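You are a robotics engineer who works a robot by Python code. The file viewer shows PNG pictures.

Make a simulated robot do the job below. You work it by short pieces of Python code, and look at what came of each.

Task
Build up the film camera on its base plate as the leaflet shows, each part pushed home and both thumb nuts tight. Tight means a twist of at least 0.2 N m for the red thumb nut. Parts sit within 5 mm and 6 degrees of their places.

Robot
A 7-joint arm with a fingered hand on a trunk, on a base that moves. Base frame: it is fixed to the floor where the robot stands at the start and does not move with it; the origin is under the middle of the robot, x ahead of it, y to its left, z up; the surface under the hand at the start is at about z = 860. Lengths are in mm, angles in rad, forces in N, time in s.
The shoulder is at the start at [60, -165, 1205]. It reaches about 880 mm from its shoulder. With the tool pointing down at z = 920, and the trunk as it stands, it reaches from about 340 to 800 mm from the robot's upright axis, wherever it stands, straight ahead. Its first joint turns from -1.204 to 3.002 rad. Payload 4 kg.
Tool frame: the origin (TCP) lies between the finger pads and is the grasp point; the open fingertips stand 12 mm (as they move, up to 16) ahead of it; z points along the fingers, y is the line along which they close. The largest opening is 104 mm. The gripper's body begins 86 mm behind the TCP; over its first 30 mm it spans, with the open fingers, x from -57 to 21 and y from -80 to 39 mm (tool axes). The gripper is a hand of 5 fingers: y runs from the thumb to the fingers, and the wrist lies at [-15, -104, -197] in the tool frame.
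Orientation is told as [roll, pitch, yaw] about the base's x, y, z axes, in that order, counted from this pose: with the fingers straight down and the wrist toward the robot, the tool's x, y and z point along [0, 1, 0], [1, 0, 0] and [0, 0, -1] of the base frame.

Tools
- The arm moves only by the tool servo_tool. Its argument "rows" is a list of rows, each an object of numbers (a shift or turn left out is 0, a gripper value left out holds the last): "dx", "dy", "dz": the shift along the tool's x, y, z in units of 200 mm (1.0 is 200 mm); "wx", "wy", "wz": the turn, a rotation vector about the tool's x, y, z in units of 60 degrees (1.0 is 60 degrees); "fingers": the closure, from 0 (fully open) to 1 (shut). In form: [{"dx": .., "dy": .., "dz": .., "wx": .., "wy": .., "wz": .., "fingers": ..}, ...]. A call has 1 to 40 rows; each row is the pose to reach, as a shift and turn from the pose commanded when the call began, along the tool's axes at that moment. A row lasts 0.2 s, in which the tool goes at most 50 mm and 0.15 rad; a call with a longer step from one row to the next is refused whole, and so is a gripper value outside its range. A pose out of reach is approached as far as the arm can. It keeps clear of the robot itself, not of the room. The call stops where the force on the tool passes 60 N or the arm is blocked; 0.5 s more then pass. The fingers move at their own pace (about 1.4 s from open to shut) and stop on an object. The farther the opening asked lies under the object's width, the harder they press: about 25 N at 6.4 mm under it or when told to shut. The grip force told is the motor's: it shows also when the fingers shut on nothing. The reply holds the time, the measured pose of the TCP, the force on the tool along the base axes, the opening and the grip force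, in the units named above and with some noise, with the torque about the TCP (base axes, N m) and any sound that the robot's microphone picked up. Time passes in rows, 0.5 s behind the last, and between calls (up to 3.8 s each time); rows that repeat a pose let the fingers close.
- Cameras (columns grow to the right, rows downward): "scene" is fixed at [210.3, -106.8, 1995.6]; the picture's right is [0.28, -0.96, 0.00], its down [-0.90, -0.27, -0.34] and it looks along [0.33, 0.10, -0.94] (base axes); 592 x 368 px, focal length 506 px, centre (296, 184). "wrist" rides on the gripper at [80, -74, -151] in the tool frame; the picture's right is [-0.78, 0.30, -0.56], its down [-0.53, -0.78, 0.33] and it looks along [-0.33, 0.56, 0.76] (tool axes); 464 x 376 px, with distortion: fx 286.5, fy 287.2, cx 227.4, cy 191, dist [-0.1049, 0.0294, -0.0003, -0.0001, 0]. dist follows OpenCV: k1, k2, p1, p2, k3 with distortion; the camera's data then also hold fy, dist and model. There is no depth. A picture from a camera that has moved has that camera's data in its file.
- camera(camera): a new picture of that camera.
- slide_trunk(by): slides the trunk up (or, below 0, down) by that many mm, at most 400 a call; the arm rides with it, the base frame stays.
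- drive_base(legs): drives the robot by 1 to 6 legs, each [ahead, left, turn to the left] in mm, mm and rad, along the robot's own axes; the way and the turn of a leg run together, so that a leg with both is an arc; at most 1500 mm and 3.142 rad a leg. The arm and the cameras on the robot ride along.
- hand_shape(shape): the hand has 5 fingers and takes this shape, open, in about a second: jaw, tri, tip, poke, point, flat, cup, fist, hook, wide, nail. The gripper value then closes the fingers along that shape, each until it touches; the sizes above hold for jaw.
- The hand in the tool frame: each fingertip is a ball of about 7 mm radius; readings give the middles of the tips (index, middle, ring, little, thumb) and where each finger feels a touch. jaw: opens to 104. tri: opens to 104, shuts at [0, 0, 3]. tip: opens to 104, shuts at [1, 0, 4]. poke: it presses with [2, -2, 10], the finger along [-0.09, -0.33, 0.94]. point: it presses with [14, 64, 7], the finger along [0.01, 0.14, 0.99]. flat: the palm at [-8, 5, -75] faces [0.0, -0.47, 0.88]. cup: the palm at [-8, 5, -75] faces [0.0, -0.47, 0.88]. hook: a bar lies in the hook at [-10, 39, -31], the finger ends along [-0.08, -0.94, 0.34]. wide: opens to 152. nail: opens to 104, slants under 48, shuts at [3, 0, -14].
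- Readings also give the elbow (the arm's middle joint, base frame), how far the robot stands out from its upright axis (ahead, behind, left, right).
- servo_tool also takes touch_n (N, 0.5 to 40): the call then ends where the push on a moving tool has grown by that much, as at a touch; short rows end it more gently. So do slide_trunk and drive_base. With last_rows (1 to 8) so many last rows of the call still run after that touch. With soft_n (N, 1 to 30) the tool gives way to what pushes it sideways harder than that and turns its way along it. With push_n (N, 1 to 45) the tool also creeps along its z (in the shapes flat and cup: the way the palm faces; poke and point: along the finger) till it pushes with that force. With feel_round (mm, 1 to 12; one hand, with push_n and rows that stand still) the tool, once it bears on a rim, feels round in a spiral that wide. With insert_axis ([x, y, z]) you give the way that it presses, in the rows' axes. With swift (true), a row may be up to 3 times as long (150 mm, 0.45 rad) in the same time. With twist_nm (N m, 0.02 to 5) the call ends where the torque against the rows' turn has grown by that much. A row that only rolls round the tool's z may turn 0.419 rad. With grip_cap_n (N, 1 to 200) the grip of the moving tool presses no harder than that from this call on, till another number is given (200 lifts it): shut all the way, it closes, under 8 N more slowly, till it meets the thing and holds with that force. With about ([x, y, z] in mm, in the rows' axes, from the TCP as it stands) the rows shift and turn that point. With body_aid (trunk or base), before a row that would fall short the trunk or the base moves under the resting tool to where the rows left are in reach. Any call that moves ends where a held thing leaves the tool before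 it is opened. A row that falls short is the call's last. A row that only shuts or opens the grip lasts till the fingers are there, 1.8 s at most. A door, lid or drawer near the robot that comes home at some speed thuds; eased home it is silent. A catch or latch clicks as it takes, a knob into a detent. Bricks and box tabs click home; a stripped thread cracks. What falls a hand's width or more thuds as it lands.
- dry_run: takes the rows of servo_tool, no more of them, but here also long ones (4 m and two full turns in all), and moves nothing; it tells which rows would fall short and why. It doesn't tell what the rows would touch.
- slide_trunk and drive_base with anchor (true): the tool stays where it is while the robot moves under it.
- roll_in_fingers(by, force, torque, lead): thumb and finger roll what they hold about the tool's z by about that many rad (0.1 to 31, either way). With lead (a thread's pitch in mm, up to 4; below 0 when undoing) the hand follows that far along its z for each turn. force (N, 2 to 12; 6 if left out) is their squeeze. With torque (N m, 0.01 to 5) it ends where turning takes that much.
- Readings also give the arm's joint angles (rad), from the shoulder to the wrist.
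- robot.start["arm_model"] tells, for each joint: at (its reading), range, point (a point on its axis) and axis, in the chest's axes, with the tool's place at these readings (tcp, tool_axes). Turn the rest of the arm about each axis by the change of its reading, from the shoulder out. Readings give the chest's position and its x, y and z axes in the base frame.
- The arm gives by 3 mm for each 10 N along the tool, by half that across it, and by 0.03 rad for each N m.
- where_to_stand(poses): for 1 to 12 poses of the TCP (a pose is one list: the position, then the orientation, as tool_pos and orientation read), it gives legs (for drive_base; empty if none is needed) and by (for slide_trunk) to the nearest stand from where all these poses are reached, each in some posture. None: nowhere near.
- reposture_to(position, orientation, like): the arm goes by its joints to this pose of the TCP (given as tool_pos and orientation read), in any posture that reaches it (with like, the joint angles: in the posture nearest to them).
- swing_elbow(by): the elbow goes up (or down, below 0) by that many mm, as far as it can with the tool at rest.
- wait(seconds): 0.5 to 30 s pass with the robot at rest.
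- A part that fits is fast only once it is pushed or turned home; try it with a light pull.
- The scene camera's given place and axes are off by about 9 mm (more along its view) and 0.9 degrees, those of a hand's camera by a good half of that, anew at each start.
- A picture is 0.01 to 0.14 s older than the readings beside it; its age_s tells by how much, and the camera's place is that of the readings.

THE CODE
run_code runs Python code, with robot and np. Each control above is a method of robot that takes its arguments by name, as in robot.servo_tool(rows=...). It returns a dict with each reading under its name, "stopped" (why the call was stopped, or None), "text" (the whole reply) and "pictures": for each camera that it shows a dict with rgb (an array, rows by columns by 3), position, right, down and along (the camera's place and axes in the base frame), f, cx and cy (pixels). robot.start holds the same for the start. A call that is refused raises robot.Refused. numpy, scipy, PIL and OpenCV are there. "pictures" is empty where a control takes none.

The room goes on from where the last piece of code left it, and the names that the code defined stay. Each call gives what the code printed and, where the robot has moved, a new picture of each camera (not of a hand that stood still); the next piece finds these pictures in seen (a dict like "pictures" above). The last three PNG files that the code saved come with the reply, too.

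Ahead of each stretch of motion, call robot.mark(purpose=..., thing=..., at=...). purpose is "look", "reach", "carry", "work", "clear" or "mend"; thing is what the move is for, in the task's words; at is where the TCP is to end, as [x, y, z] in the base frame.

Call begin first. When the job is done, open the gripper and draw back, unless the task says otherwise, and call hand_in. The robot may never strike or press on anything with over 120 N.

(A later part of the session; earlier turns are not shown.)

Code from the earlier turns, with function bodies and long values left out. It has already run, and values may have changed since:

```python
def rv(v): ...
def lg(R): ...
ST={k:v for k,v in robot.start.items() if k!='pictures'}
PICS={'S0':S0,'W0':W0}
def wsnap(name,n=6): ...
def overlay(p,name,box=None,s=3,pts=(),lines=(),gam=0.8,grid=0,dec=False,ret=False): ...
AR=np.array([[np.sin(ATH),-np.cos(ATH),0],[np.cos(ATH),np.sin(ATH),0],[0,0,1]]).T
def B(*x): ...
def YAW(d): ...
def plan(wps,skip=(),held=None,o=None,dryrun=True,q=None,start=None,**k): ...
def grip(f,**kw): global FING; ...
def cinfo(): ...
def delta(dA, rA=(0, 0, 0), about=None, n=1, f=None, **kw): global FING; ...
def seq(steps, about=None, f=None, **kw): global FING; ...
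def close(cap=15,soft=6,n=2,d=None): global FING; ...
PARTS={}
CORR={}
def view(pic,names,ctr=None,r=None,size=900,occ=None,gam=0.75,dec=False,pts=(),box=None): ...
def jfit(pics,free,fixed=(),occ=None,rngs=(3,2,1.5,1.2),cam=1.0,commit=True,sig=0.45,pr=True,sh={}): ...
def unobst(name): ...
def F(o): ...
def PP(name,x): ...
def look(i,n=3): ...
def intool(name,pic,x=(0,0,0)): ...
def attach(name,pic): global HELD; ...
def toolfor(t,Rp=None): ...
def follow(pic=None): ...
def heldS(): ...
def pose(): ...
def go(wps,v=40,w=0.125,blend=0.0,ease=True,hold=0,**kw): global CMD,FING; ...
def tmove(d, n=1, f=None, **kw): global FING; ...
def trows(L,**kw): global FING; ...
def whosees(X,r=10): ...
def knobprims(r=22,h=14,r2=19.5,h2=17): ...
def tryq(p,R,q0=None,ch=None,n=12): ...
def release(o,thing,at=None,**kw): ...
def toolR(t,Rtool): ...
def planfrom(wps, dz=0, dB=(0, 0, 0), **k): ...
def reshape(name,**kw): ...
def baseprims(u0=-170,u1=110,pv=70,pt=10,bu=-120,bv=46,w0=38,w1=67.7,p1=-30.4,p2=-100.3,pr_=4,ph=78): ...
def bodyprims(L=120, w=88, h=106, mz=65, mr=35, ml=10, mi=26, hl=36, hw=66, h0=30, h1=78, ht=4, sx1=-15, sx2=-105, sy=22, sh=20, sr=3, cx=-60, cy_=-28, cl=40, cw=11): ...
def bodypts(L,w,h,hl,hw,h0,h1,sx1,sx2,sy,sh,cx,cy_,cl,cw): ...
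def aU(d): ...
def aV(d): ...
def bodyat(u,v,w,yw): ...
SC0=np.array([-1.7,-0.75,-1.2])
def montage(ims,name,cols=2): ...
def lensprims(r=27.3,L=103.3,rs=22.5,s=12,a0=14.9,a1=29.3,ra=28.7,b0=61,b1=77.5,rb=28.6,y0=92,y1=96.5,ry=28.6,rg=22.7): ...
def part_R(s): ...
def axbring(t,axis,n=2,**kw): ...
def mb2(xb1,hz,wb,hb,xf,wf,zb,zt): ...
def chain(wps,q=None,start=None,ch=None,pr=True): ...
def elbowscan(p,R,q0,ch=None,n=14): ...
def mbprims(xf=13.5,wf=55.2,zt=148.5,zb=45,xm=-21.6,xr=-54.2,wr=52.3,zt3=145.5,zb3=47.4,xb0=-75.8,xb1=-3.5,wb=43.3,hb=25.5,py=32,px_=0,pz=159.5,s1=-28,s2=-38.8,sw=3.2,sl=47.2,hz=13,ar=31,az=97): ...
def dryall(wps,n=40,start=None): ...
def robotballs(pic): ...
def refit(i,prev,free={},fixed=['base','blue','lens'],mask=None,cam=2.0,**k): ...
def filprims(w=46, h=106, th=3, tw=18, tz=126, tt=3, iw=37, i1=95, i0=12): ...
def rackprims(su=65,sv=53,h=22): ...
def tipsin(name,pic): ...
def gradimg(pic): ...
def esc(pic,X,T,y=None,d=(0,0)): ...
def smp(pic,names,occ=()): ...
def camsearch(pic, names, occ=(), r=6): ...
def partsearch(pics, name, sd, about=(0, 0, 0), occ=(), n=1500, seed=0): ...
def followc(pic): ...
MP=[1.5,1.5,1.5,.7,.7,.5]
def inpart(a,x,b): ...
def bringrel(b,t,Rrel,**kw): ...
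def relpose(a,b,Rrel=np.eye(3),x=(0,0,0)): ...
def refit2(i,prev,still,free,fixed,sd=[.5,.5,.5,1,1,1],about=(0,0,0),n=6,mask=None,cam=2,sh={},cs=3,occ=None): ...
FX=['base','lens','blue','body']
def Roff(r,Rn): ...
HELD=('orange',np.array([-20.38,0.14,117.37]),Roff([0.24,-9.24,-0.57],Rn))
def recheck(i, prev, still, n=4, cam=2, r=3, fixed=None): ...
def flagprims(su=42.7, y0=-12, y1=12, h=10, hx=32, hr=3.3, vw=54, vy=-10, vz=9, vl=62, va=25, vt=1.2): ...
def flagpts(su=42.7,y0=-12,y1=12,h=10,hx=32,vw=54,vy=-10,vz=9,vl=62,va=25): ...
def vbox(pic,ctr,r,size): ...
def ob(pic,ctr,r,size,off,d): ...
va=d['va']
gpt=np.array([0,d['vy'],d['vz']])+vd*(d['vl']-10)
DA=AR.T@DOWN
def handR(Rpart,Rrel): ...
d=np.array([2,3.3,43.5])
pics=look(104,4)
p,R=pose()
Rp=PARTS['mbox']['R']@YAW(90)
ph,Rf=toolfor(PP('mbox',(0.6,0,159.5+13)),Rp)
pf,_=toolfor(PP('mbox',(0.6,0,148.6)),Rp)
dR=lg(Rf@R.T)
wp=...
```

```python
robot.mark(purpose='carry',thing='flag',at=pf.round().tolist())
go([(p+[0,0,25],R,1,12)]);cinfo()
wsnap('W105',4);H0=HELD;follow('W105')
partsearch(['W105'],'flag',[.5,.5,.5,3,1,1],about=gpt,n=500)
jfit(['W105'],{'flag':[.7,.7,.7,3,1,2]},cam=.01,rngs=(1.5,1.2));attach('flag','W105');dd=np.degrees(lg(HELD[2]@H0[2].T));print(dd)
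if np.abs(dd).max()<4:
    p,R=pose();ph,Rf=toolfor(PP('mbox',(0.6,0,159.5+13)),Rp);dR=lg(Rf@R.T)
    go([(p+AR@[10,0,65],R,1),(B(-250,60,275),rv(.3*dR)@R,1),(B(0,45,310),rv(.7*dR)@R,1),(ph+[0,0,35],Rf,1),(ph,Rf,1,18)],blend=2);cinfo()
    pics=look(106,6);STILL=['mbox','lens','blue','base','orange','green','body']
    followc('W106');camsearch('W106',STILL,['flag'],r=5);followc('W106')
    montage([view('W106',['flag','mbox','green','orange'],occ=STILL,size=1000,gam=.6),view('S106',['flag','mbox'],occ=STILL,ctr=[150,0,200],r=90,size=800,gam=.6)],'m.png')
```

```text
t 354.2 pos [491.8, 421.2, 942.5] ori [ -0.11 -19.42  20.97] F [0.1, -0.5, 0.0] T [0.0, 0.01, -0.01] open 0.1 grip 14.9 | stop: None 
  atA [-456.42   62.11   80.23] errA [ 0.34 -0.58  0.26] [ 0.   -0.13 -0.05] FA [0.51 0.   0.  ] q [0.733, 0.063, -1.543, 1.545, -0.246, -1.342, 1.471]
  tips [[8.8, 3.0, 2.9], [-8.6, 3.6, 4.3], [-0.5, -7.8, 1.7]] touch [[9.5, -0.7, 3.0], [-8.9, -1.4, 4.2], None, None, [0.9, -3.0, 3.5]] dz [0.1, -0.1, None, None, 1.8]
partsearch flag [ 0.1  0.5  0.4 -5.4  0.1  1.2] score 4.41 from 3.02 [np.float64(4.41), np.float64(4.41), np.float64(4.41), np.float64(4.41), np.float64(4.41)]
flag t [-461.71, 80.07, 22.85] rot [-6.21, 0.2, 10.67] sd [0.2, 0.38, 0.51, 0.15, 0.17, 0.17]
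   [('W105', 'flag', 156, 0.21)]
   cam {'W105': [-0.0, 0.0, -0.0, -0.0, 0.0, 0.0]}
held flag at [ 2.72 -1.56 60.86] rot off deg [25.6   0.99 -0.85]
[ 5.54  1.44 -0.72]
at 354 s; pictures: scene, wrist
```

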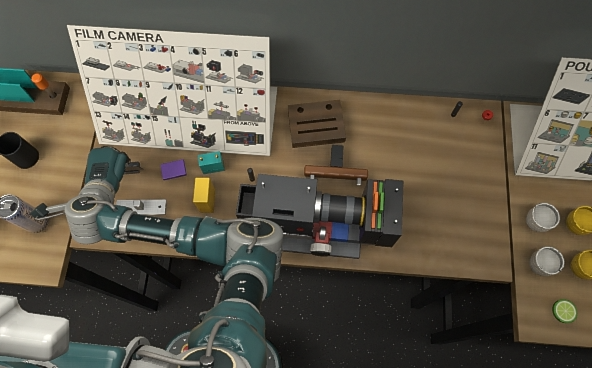

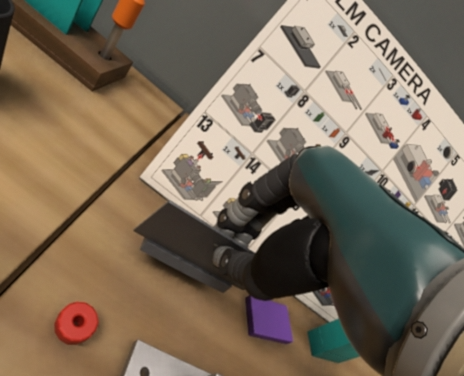

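```python
p,R=pose();ph,Rf=toolfor(PP('mbox',(1.6,0,159.5+15)),Rp);dR=lg(Rf@R.T)
wp=[(p+AR@[10,0,65],R,1),(B(-250,60,275),rv(.3*dR)@R,1),(B(0,45,310),rv(.7*dR)@R,1),(ph+[0,0,35],Rf,1),(ph,Rf,1,18)]
ps,qs=plan(wp,held=heldS(),o=3,blend=2,skip=['table'])
go(wp,blend=2);cinfo()
pics=look(106,6);STILL=['mbox','lens','blue','base','orange','green','body']
followc('W106');camsearch('W106',STILL,['flag'],r=5);followc('W106')
partsearch(['W106'],'flag',[.5,.5,.5,1,4,1],about=gpt,n=800)
montage([view('W106',['flag','mbox','green','orange'],occ=STILL,size=1000,gam=.6),view('S106',['flag','mbox'],occ=STILL,ctr=[150,0,200],r=90,size=800,gam=.6)],'m.png')
```

```text
rows 23 err 0.0 q [1.08, 1.32, -1.3, 0.93, 2.62, -1.79, -1.98] margin [1.68, 0.48, 1.03, 0.22, 0.18, 0.21, 1.03] elbowA [ 223.13 -267.19  471.71]
clear: [('green#1', 14, 'row22', 's46'), ('mbox#4', 16, 'row22', 's61'), ('mbox#5', 16, 'row22', 's63'), ('mbox#0', 25, 'row22', 's28'), ('orange#1', 25, 'row22', 's46')]
every row is in reach

t 360.1 pos [558.2, -214.7, 1129.0] ori [ -1.2  -26.36 101.07] F [-0.2, -0.4, -0.2] T [0.01, 0.0, -0.01] open 0.1 grip 15.4 | stop: None 
  atA [179.66   5.13 266.93] errA [-2.29  3.5   0.1 ] [0.18 0.06 0.24] FA [ 0.35 -0.27 -0.2 ] q [1.082, 1.337, -1.293, 0.991, 2.616, -1.754, -1.951]
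  tips [[7.7, 3.3, 4.1], [-9.1, 3.1, 3.6], [-1.4, -6.5, 2.6]] touch [[9.1, 0.3, 3.2], [-8.9, -0.6, 3.2], None, None, [-0.6, -2.6, 2.7]] dz [-0.9, -0.4, None, None, 0.1]
camsearch W106 [-1.7 -0.5  1.8  0.   0.   0. ] score 3.82
partsearch flag [-0.2  0.7  0.7  0.7 -4.9 -2.3] score 3.59 from 2.42 [np.float64(3.56), np.float64(3.59), np.float64(3.59), np.float64(3.45), np.float64(3.45)]
at 360 s; pictures: scene, wrist, m.png
```

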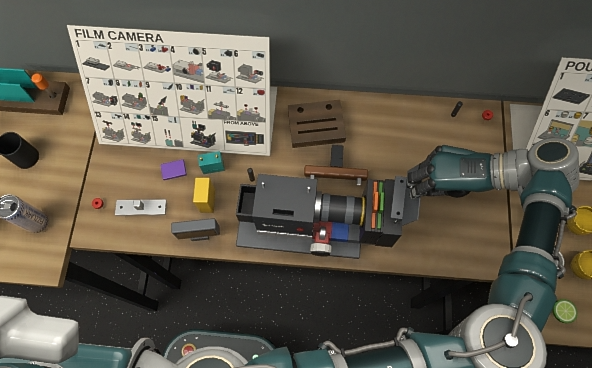

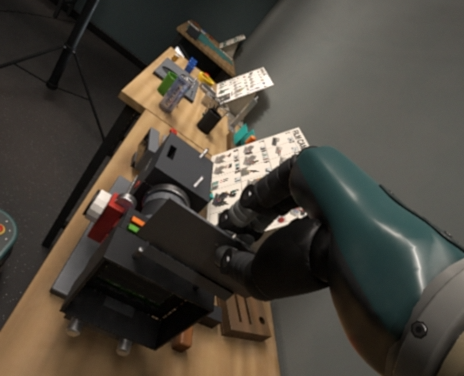

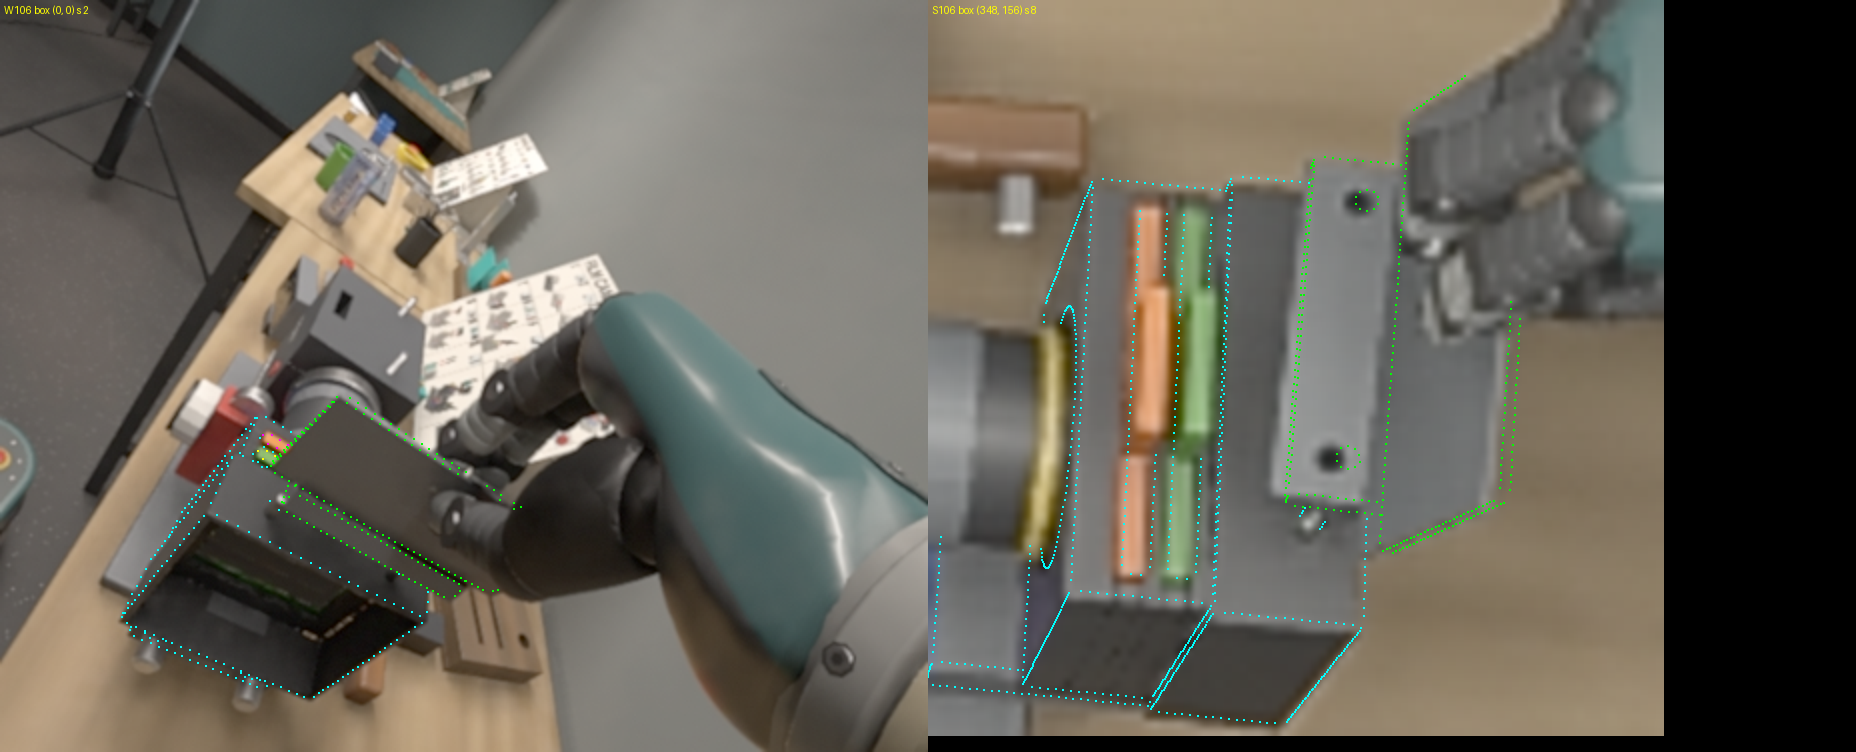

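```python
CORR['S106']=CORR['S99'].copy();CORR['S106'][:3]=[-1.64,-1.2,0]
partsearch(['W106','S106'],'flag',[1.5,1.5,1,1.5,3,1.5],about=gpt,n=1200)
jfit(pics,{'flag':[1,1,1,2,2,2],'mbox':MP},fixed=FX+['orange','green'],cam=2,rngs=(1.5,1.2,1.2))
attach('flag','W106');relpose('flag','mbox',YAW(90));tipsin('flag','W106')
pins=[PP('mbox',(0.6,s*31.9,159.5)) for s in(-1,1)]
montage([view('W106',['flag','mbox'],occ=STILL,size=1000,gam=.5,box=(90,185,270,330),pts=pins),overlay('W106','',box=(90,185,270,330),s=5,gam=.45,ret=True),view('S106',['flag','mbox'],occ=STILL,ctr=[150,0,200],r=90,size=800,gam=.6,pts=pins)],'m.png')
```

```text
partsearch flag [-0.2  0.3 -0.5  0.2  1.1 -2. ] score 4.07 from 3.86 [np.float64(4.05), np.float64(4.07), np.float64(4.07), np.float64(4.05), np.float64(4.05)]
flag t [159.56, 8.5, 208.38] rot [-1.74, -3.93, 86.01] sd [0.14, 0.17, 0.28, 0.13, 0.14, 0.14]
mbox t [154.32, 0.68, 36.84] rot [0.19, 0.19, -0.1] sd [0.2, 0.17, 0.25, 0.08, 0.08, 0.08]
   [('W106', 'flag', 181, 0.27), ('W106', 'mbox', 212, 0.16), ('W106', 'base', 154, 0.2), ('W106', 'lens', 36, 0.46), ('W106', 'blue', 4, 0.58), ('W106', 'body', 212, 0.23), ('W106', 'orange', 9, 0.37), ('W106', 'green', 7, 0.64), ('S106', 'flag', 106, 0.18), ('S106', 'mbox', 229, 0.29), ('S106', 'base', 140, 0.28), ('S106', 'lens', 120, 0.27), ('S106', 'blue', 38, 0.36), ('S106', 'body', 223, 0.21), ('S106', 'orange', 49, 0.23), ('S106', 'green', 39, 0.15)]
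   cam {'W106': [-1.54, 0.09, 2.83, -0.21, -0.0, -0.04], 'S106': [-1.8, -0.99, -1.05, 0.0, 0.0, -0.0]}
held flag at [-0.94 -6.03 60.42] rot off deg [29.97 -0.96  3.03]
  flag in mbox [4.65, 8.4, 171.53] rot err [1.23, -3.84, -3.84]
tips in flag [[-7.4, -20.5, 53.5], [9.4, -20.0, 53.8], [2.2, -29.2, 49.8]] touch [[-8.6, -23.6, 52.8], [9.4, -23.4, 52.3], [1.2, -25.8, 51.7]]
at 360 s; pictures: m.png
```

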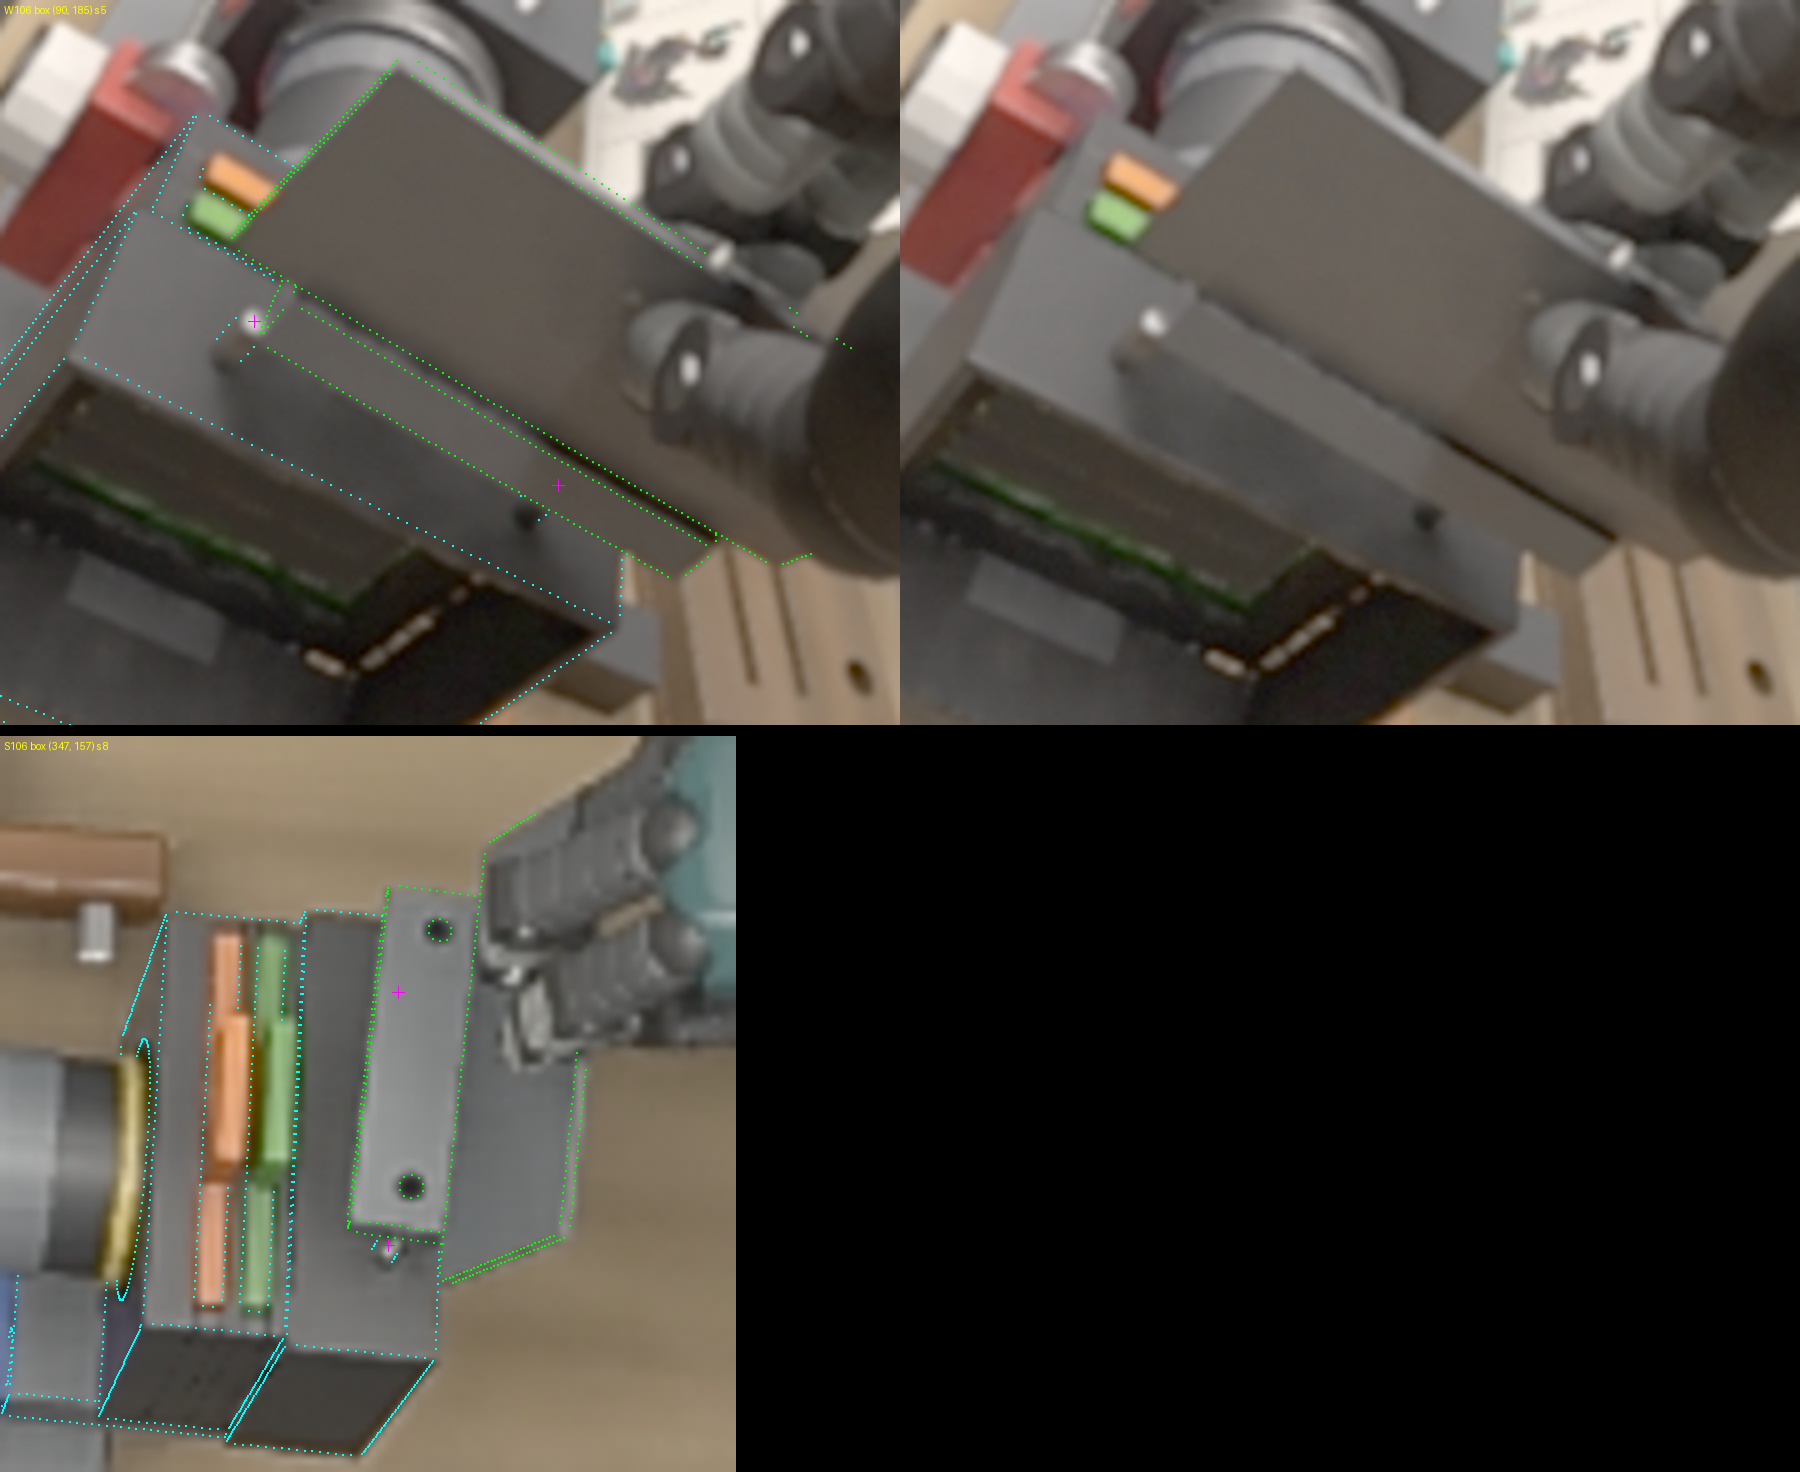

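```python
for k,x in(('orange',-39.44),('green',-28.49)): PARTS[k]['t']=PP('mbox',(x,0,47.3));PARTS[k]['R']=PARTS['mbox']['R']@YAW(90)
bringrel('mbox',(0.4,0,163.0),YAW(90),n=3,grip_cap_n=24);cinfo();print(ST['joint angles'])
def refit3(i,prev,still,free,fixed,sd,about,n=6,mask=None,cam=2,ns=600):
    pics=look(i,n);nm=HELD[0];CORR[pics[0]]=CORR[prev].copy();CORR[pics[1]]=CORR.get('S'+prev[1:],np.r_[SC0,0,0,0]).copy()
    if mask is not None: PICS[pics[1]]['shrink']=0.0;PICS[pics[1]]['mask']=mask
    followc(pics[0]);camsearch(pics[0],still,[nm],r=3);followc(pics[0])
    partsearch(pics,nm,sd,about=about,occ=still,n=ns)
    jfit(pics,dict({nm:[1,1,1,2,2,2]},**free),fixed=fixed,cam=cam,rngs=(1.5,1.2,1.2));attach(nm,pics[0]);return pics
pics=refit3(107,'W106',STILL,{'mbox':[.5,.5,.5,.3,.3,.3]},FX+['orange','green'],[.7,.7,.7,1,2,1],gpt);relpose('flag','mbox',YAW(90))
pins=[PP('mbox',(0.6,s*31.9,159.5)) for s in(-1,1)]
montage([view('W107',['flag','mbox'],occ=STILL,size=1000,gam=.5,box=(90,185,270,330),pts=pins),view('S107',['flag','mbox'],occ=STILL,ctr=[150,0,200],r=90,size=800,gam=.6,pts=pins)],'m.png')
```

```text
t 361.2 pos [552.5, -216.7, 1118.1] ori [  0.34 -30.14 104.22] F [0.9, 0.2, -0.7] T [-0.01, 0.0, 0.02] open 0.1 grip 24.3 | stop: None 
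  moved [  1.51  -6.04 -12.96] [-1.39  3.63  3.94] nowA [180.94  -0.17 254.71] FA [-0.02  0.92 -0.7 ] TA [-0.0, -0.01, 0.02]
  tips [[6.0, 4.3, 4.1], [-9.1, 3.1, 3.6], [-1.4, -6.5, 2.6]] touch [[6.5, -1.3, 3.3], [-8.9, -1.1, 3.4], None, None, [-1.5, -2.3, 2.9]] dz [-0.8, -0.2, None, None, 0.3]
[1.063, 1.26, -1.297, 0.86, 2.628, -1.881, -2.011]
camsearch W107 [ 0.1 -1.   0.6 -0.2 -0.  -0. ] score 3.80
partsearch flag [ 0.3 -0.1  0.3  0.3 -0.5  1.2] score 3.80 from 3.59 [np.float64(3.79), np.float64(3.8), np.float64(3.8), np.float64(3.8), np.float64(3.8)]
flag t [156.45, -0.13, 198.61] rot [-0.27, -0.79, 90.86] sd [0.16, 0.18, 0.32, 0.14, 0.14, 0.15]
mbox t [154.03, 0.52, 36.93] rot [0.29, 0.42, -0.05] sd [0.19, 0.16, 0.27, 0.07, 0.08, 0.08]
   [('W107', 'flag', 175, 0.31), ('W107', 'mbox', 210, 0.15), ('W107', 'base', 143, 0.17), ('W107', 'lens', 8, 0.47), ('W107', 'body', 205, 0.17), ('W107', 'orange', 1, 0.14), ('S107', 'flag', 108, 0.24), ('S107', 'mbox', 227, 0.26), ('S107', 'base', 140, 0.26), ('S107', 'lens', 120, 0.29), ('S107', 'blue', 38, 0.39), ('S107', 'body', 223, 0.2), ('S107', 'orange', 49, 0.21), ('S107', 'green', 39, 0.18)]
   cam {'W107': [-0.31, -0.35, 0.67, -0.22, -0.09, 0.02], 'S107': [-1.87, -0.83, -1.44, 0.0, 0.0, -0.0]}
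held flag at [-0.66 -6.67 60.81] rot off deg [[-1.   -0.04  0.01]
 [-0.03  0.86  0.51]
 [-0.03  0.51 -0.86]]
  flag in mbox [1.25, 0.17, 161.7] rot err [0.04, -1.09, 0.92]
at 361 s; pictures: scene, wrist, m.png
```

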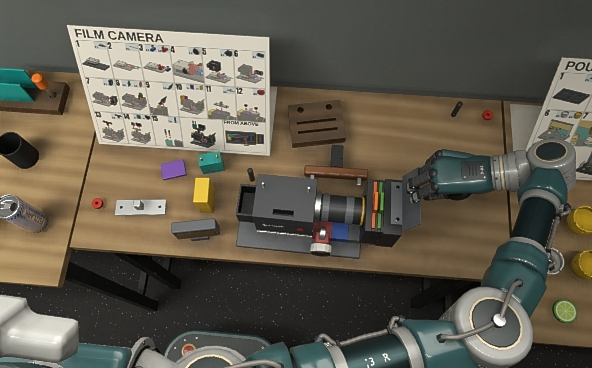

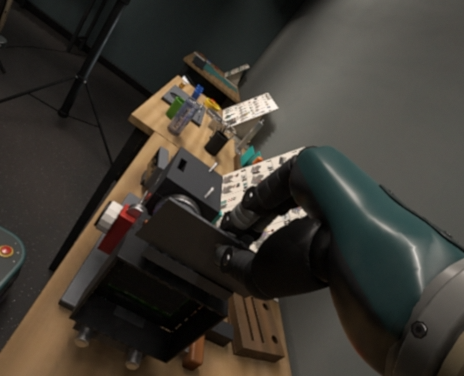

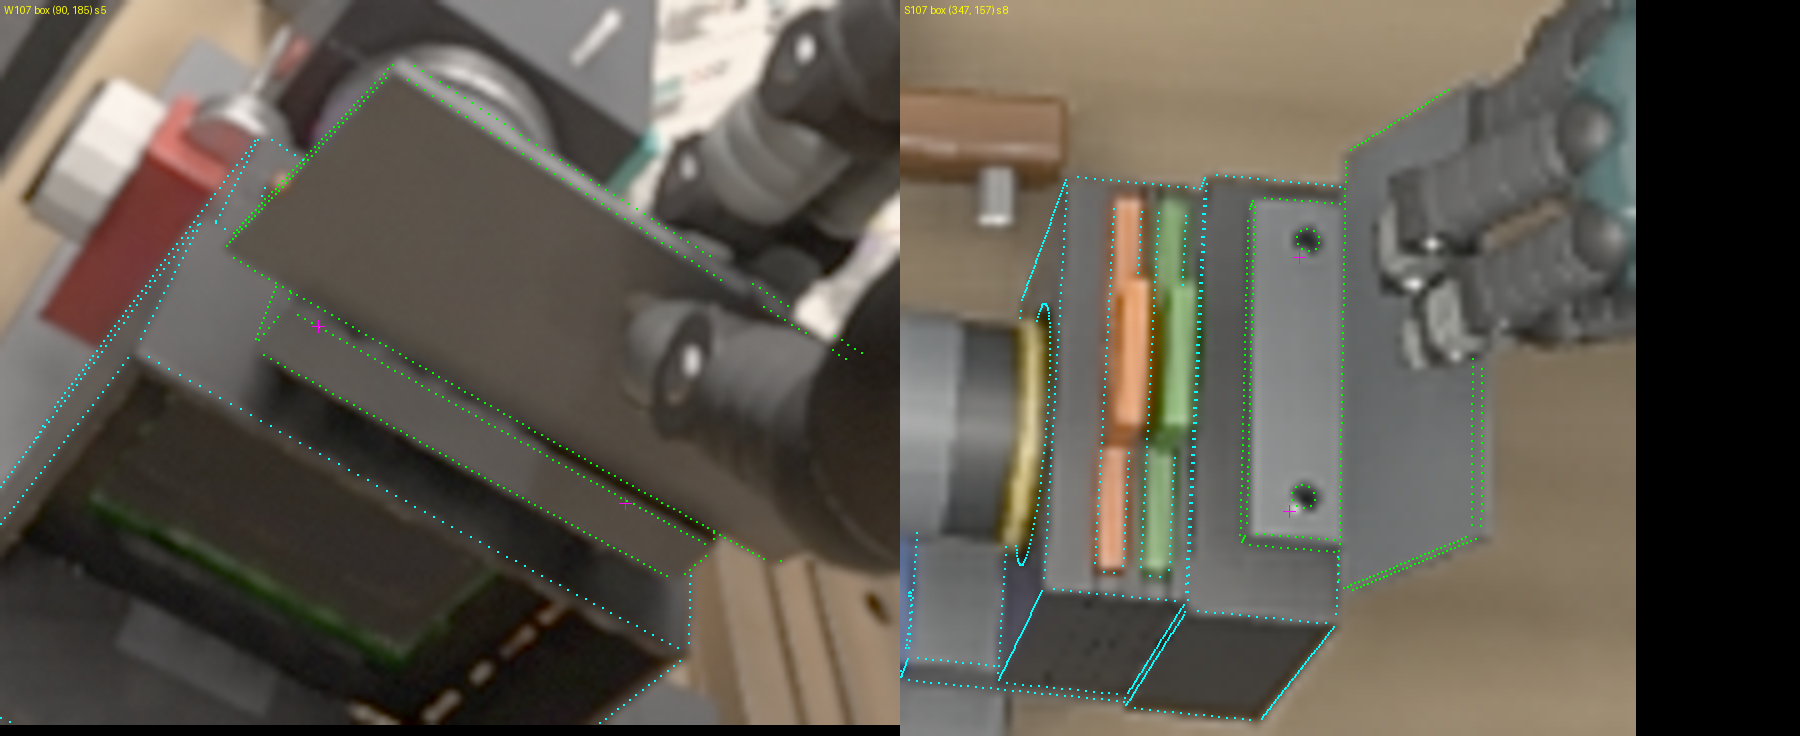

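```python
r_=(0,0.9,-0.9);c0_=np.array([-0.7,-0.1,0]);dn=-PARTS['mbox']['R'][:,2]
seq([(c0_+dn*s,r_) for s in (0.5,2,3.5,5,7,9,11,12.5,14,15.5,17)],about=PARTS['flag']['t'],touch_n=2.5);cinfo();print(ST.get('heard'),ST['joint angles'])
pics=refit3(108,'W107',STILL,{'mbox':[.5,.5,.5,.3,.3,.3]},FX+['orange','green'],[.7,.7,1,1,2,1],gpt);relpose('flag','mbox',YAW(90))
pins=[PP('mbox',(0.6,s*31.9,159.5)) for s in(-1,1)]
montage([view('W108',['flag','mbox'],occ=STILL,size=1000,gam=.5,box=(90,185,270,330),pts=pins),view('S108',['flag','mbox'],occ=STILL,ctr=[150,0,200],r=90,size=800,gam=.6)],'m.png')
```

```text
t 362.5 pos [552.2, -217.1, 1116.5] ori [  0.34 -31.11 103.13] F [0.1, 0.0, -0.1] T [0.02, -0.03, -0.01] open 0.1 grip 23.6 | stop: stopped in row 4: the force on the tool changed by as much as was asked; the commanded pose now lies on the row's line, as far along as the tool got {'stopped in row 4': "the force on the tool changed by as much as was asked; the commanded pose now lies on the row's line, as far along as the tool got"}
  moved [-1.08 -0.58  0.47] [-0.16  1.19 -1.01] nowA [179.86  -0.75 255.18] FA [ 0.02  0.1  -0.1 ] TA [0.03, 0.01, -0.01]
  tips [[10.0, 2.8, 4.1], [-8.0, 4.1, 3.9], [-1.4, -6.5, 2.6]] touch [[10.8, -2.0, 3.5], [-7.5, -1.6, 3.6], None, None, [-0.1, -2.5, 2.9]] dz [-0.6, -0.3, None, None, 0.3]
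None [1.049, 1.258, -1.292, 0.846, 2.649, -1.881, -2.011]
camsearch W108 [-2.2 -0.8  2.9 -0.2 -0.1  0. ] score 3.76
partsearch flag [ 0.8  0.1 -0.8  1.5  1.7  2.8] score 3.41 from 2.74 [np.float64(3.41), np.float64(3.32), np.float64(3.39), np.float64(3.32), np.float64(3.31)]
flag t [154.2, -0.4, 197.8] rot [3.59, 0.02, 93.99] sd [0.15, 0.19, 0.3, 0.15, 0.13, 0.16]
mbox t [153.93, 0.5, 36.77] rot [0.21, 0.49, -0.0] sd [0.19, 0.16, 0.25, 0.07, 0.09, 0.08]
   [('W108', 'flag', 150, 0.27), ('W108', 'mbox', 211, 0.17), ('W108', 'base', 151, 0.16), ('W108', 'lens', 30, 0.56), ('W108', 'body', 217, 0.21), ('W108', 'orange', 2, 0.57), ('S108', 'flag', 109, 0.2), ('S108', 'mbox', 227, 0.24), ('S108', 'base', 140, 0.25), ('S108', 'lens', 120, 0.28), ('S108', 'blue', 38, 0.34), ('S108', 'body', 223, 0.21), ('S108', 'orange', 50, 0.26), ('S108', 'green', 40, 0.22)]
   cam {'W108': [-1.66, -1.01, 2.34, -0.19, 0.05, -0.0], 'S108': [-1.81, -0.86, -1.09, 0.0, 0.0, -0.0]}
held flag at [-0.25 -5.04 61.42] rot off deg [28.87 -1.96 -2.57]
  flag in mbox [-1.11, -0.32, 161.04] rot err [2.03, 1.79, 4.03]
at 362 s; pictures: scene, wrist, m.png
```

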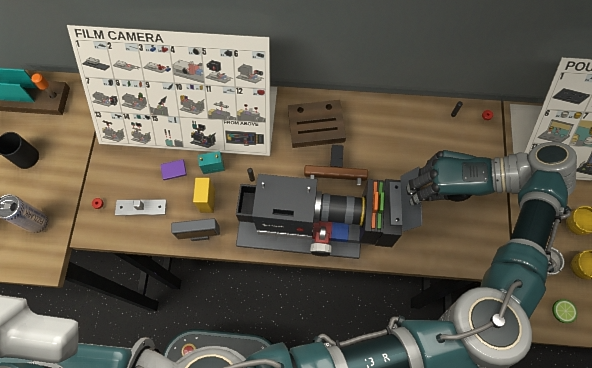

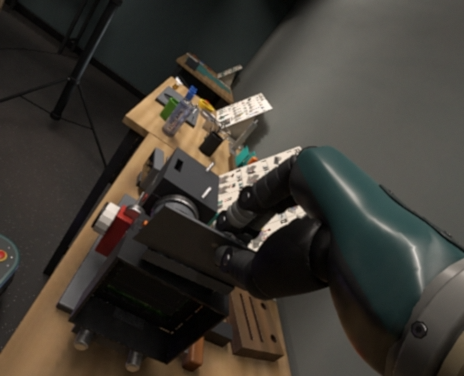

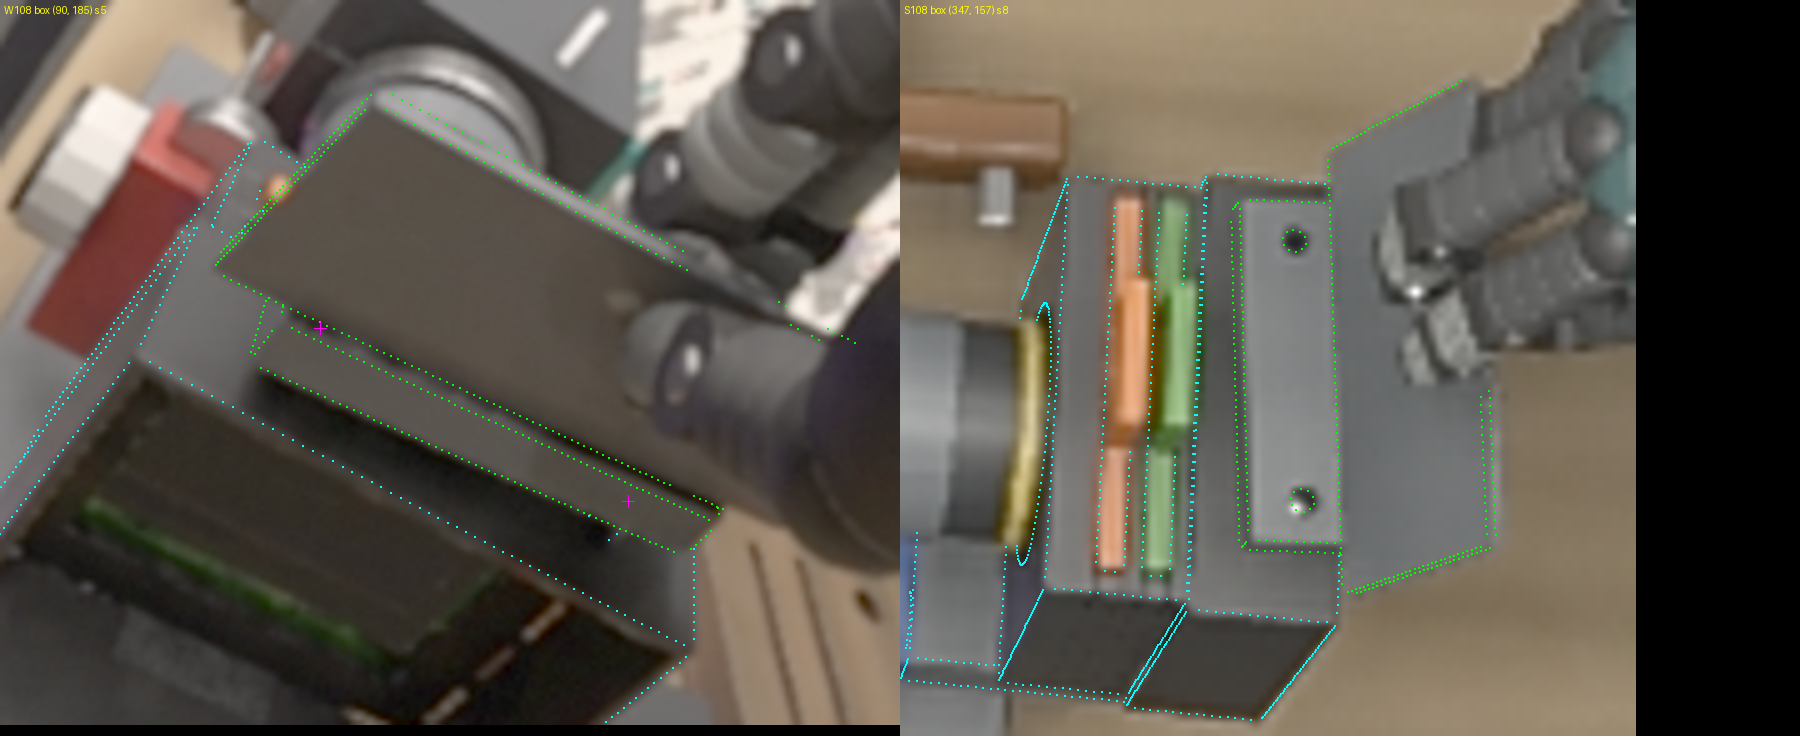

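```python
nh=PP('flag',(-31.9,0,0));print(inpart('flag',(-31.9,0,0),'mbox'),inpart('flag',(31.9,0,0),'mbox'))
delta((-0.3,0.2,0.3),(-0.8,-1.2,-3.7),about=nh,n=2);cinfo()
pics=refit3(109,'W108',STILL,{'mbox':[.3,.3,.3,.2,.2,.2]},FX+['orange','green'],[.7,.7,1,1,2,1.5],gpt);relpose('flag','mbox',YAW(90))
print(inpart('flag',(-31.9,0,0),'mbox'),inpart('flag',(31.9,0,0),'mbox'))
montage([view('W109',['flag','mbox'],occ=STILL,size=1000,gam=.5,box=(90,185,270,330),pts=pins),view('S109',['flag','mbox'],occ=STILL,ctr=[150,0,200],r=90,size=800,gam=.6)],'m.png')
```

```text
[  1.11 -32.12 159.87] [ -3.33  31.48 162.2 ]
t 363.1 pos [552.2, -217.3, 1116.9] ori [  1.03 -30.14  99.29] F [-0.2, -0.4, -0.8] T [0.03, -0.02, 0.02] open 0.1 grip 24.0 | stop: None 
  moved [ 1.17 -1.4  -0.43] [-0.69 -1.05 -3.59] nowA [181.03  -2.15 254.75] FA [ 0.35 -0.27 -0.8 ] TA [0.03, 0.03, 0.02]
  tips [[10.0, 2.8, 4.1], [-8.0, 4.1, 3.9], [-1.4, -6.5, 2.6]] touch [[10.2, -0.5, 3.1], [-8.2, -0.9, 2.9], None, None, [-0.5, -3.1, 2.9]] dz [-1.0, -1.0, None, None, 0.3]
camsearch W109 [-0.7 -1.2  1.1 -0.2  0.  -0. ] score 3.74
partsearch flag [ 0.4  0.   0.9  0.3 -0.8  0.6] score 3.78 from 3.60 [np.float64(3.77), np.float64(3.78), np.float64(3.78), np.float64(3.78), np.float64(3.78)]
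flag t [156.3, -0.75, 197.63] rot [1.88, -1.05, 90.58] sd [0.15, 0.18, 0.27, 0.15, 0.13, 0.16]
mbox t [153.98, 0.44, 36.57] rot [0.25, 0.5, -0.15] sd [0.16, 0.15, 0.2, 0.07, 0.07, 0.07]
   [('W109', 'flag', 160, 0.31), ('W109', 'mbox', 204, 0.16), ('W109', 'base', 141, 0.25), ('W109', 'lens', 37, 0.44), ('W109', 'blue', 7, 0.78), ('W109', 'body', 229, 0.26), ('W109', 'orange', 3, 0.19), ('W109', 'green', 2, 0.35), ('S109', 'flag', 109, 0.19), ('S109', 'mbox', 225, 0.26), ('S109', 'base', 141, 0.27), ('S109', 'lens', 121, 0.28), ('S109', 'blue', 38, 0.37), ('S109', 'body', 223, 0.21), ('S109', 'orange', 50, 0.24), ('S109', 'green', 40, 0.24)]
   cam {'W109': [-0.96, -0.86, 2.24, -0.27, -0.05, -0.04], 'S109': [-1.79, -0.98, -1.0, 0.0, 0.0, -0.0]}
held flag at [-0.3  -5.81 60.78] rot off deg [29.62 -2.11 -2.74]
  flag in mbox [0.92, -0.48, 161.07] rot err [1.61, 0.03, 0.75]
[  1.34 -32.36 160.17] [  0.51  31.41 161.97]
at 363 s; pictures: scene, wrist, m.png
```

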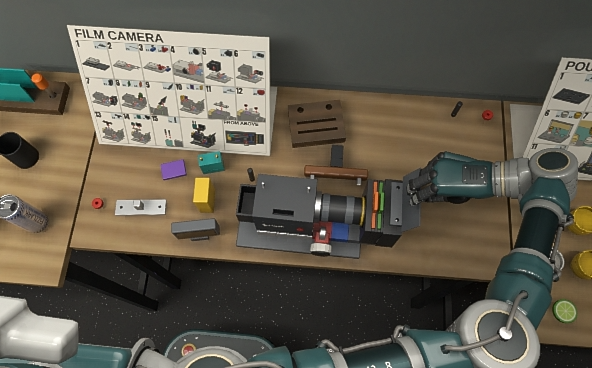

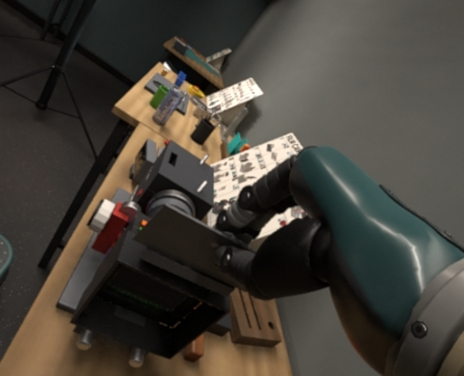

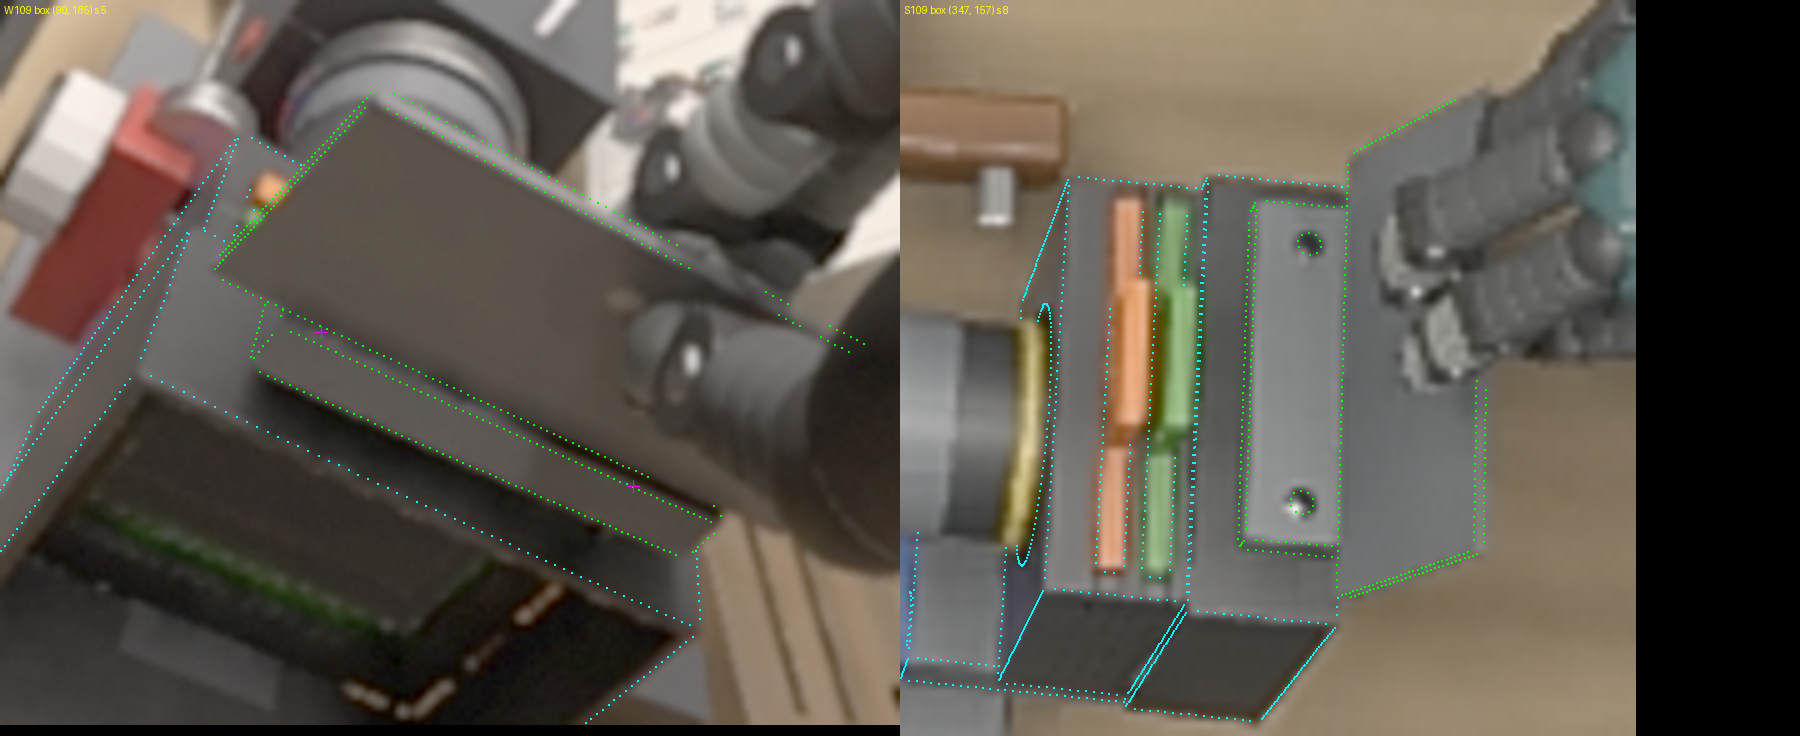

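```python
nh=PP('flag',(-31.9,0,0));r_=(-1.0,0,-0.5);c0_=np.array([-0.2,0.1,0])
seq([(c0_+dn*s,r_) for s in (0.3,1.5,3,4.5,6,8,10,11.5,13,14.5,16)],about=nh,touch_n=5);cinfo();print(ST.get('heard'),ST['joint angles'])
pics=refit3(110,'W109',STILL,{'mbox':[.3,.3,.3,.2,.2,.2]},FX+['orange','green'],[.7,.7,1,1.5,2,1.5],gpt,ns=1000);relpose('flag','mbox',YAW(90))
print(inpart('flag',(-31.9,0,0),'mbox'),inpart('flag',(31.9,0,0),'mbox'))
montage([view('W110',['flag','mbox'],occ=STILL,size=1000,gam=.5,box=(90,185,270,330),pts=pins),view('S110',['flag','mbox'],occ=STILL,ctr=[150,0,200],r=90,size=800,gam=.6)],'m.png')
```

```text
t 365.9 pos [552.6, -218.8, 1106.0] ori [  2.12 -30.08  98.2 ] F [-0.5, -1.0, 1.5] T [0.03, 0.0, -0.02] open 0.1 grip 23.9 | stop: stopped in row 11: the force on the tool changed by as much as was asked; the commanded pose now lies on the row's line, as far along as the tool got {'stopped in row 11': "the force on the tool changed by as much as was asked; the commanded pose now lies on the row's line, as far along as the tool got"}
  moved [  0.57   0.83 -11.66] [-0.99  0.07 -0.52] nowA [181.6   -1.32 243.09] FA [ 0.88 -0.68  1.5 ] TA [0.01, 0.03, -0.02]
  tips [[7.0, 3.9, 4.1], [-9.0, 4.1, 3.9], [-1.4, -6.5, 2.6]] touch [[6.9, -1.2, 3.4], [-9.0, 0.5, 3.2], None, None, [-1.2, -2.9, 2.5]] dz [-0.7, -0.7, None, None, -0.1]
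None [1.005, 1.283, -1.285, 0.883, 2.67, -1.805, -1.979]
camsearch W110 [-1.2 -0.7  2.6 -0.3 -0.1 -0. ] score 3.91
partsearch flag [ 0.1  0.8  0.8 -0.3  0.3 -0.4] score 3.73 from 3.38 [np.float64(3.73), np.float64(3.73), np.float64(3.73), np.float64(3.73), np.float64(3.73)]
flag t [156.23, 0.13, 185.6] rot [1.23, 0.74, 89.1] sd [0.15, 0.18, 0.2, 0.14, 0.12, 0.15]
mbox t [154.16, 0.53, 36.51] rot [0.18, 0.42, -0.22] sd [0.16, 0.14, 0.16, 0.06, 0.07, 0.07]
   [('W110', 'flag', 174, 0.27), ('W110', 'mbox', 211, 0.15), ('W110', 'base', 146, 0.23), ('W110', 'lens', 40, 0.34), ('W110', 'blue', 7, 0.8), ('W110', 'body', 230, 0.24), ('W110', 'orange', 16, 0.17), ('W110', 'green', 4, 0.47), ('S110', 'flag', 108, 0.24), ('S110', 'mbox', 223, 0.24), ('S110', 'base', 141, 0.29), ('S110', 'lens', 121, 0.29), ('S110', 'blue', 38, 0.34), ('S110', 'body', 223, 0.19), ('S110', 'orange', 50, 0.24), ('S110', 'green', 41, 0.27)]
   cam {'W110': [-1.31, -1.08, 3.56, -0.28, -0.12, -0.12], 'S110': [-1.72, -1.12, -0.16, 0.0, 0.0, -0.0]}
held flag at [-1.05 -4.89 60.46] rot off deg [29.03 -1.81 -1.58]
  flag in mbox [0.97, 0.08, 149.1] rot err [0.13, 0.83, -0.67]
[  0.6  -31.81 149.04] [  1.35  31.98 149.17]
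at 366 s; pictures: scene, wrist, m.png
```

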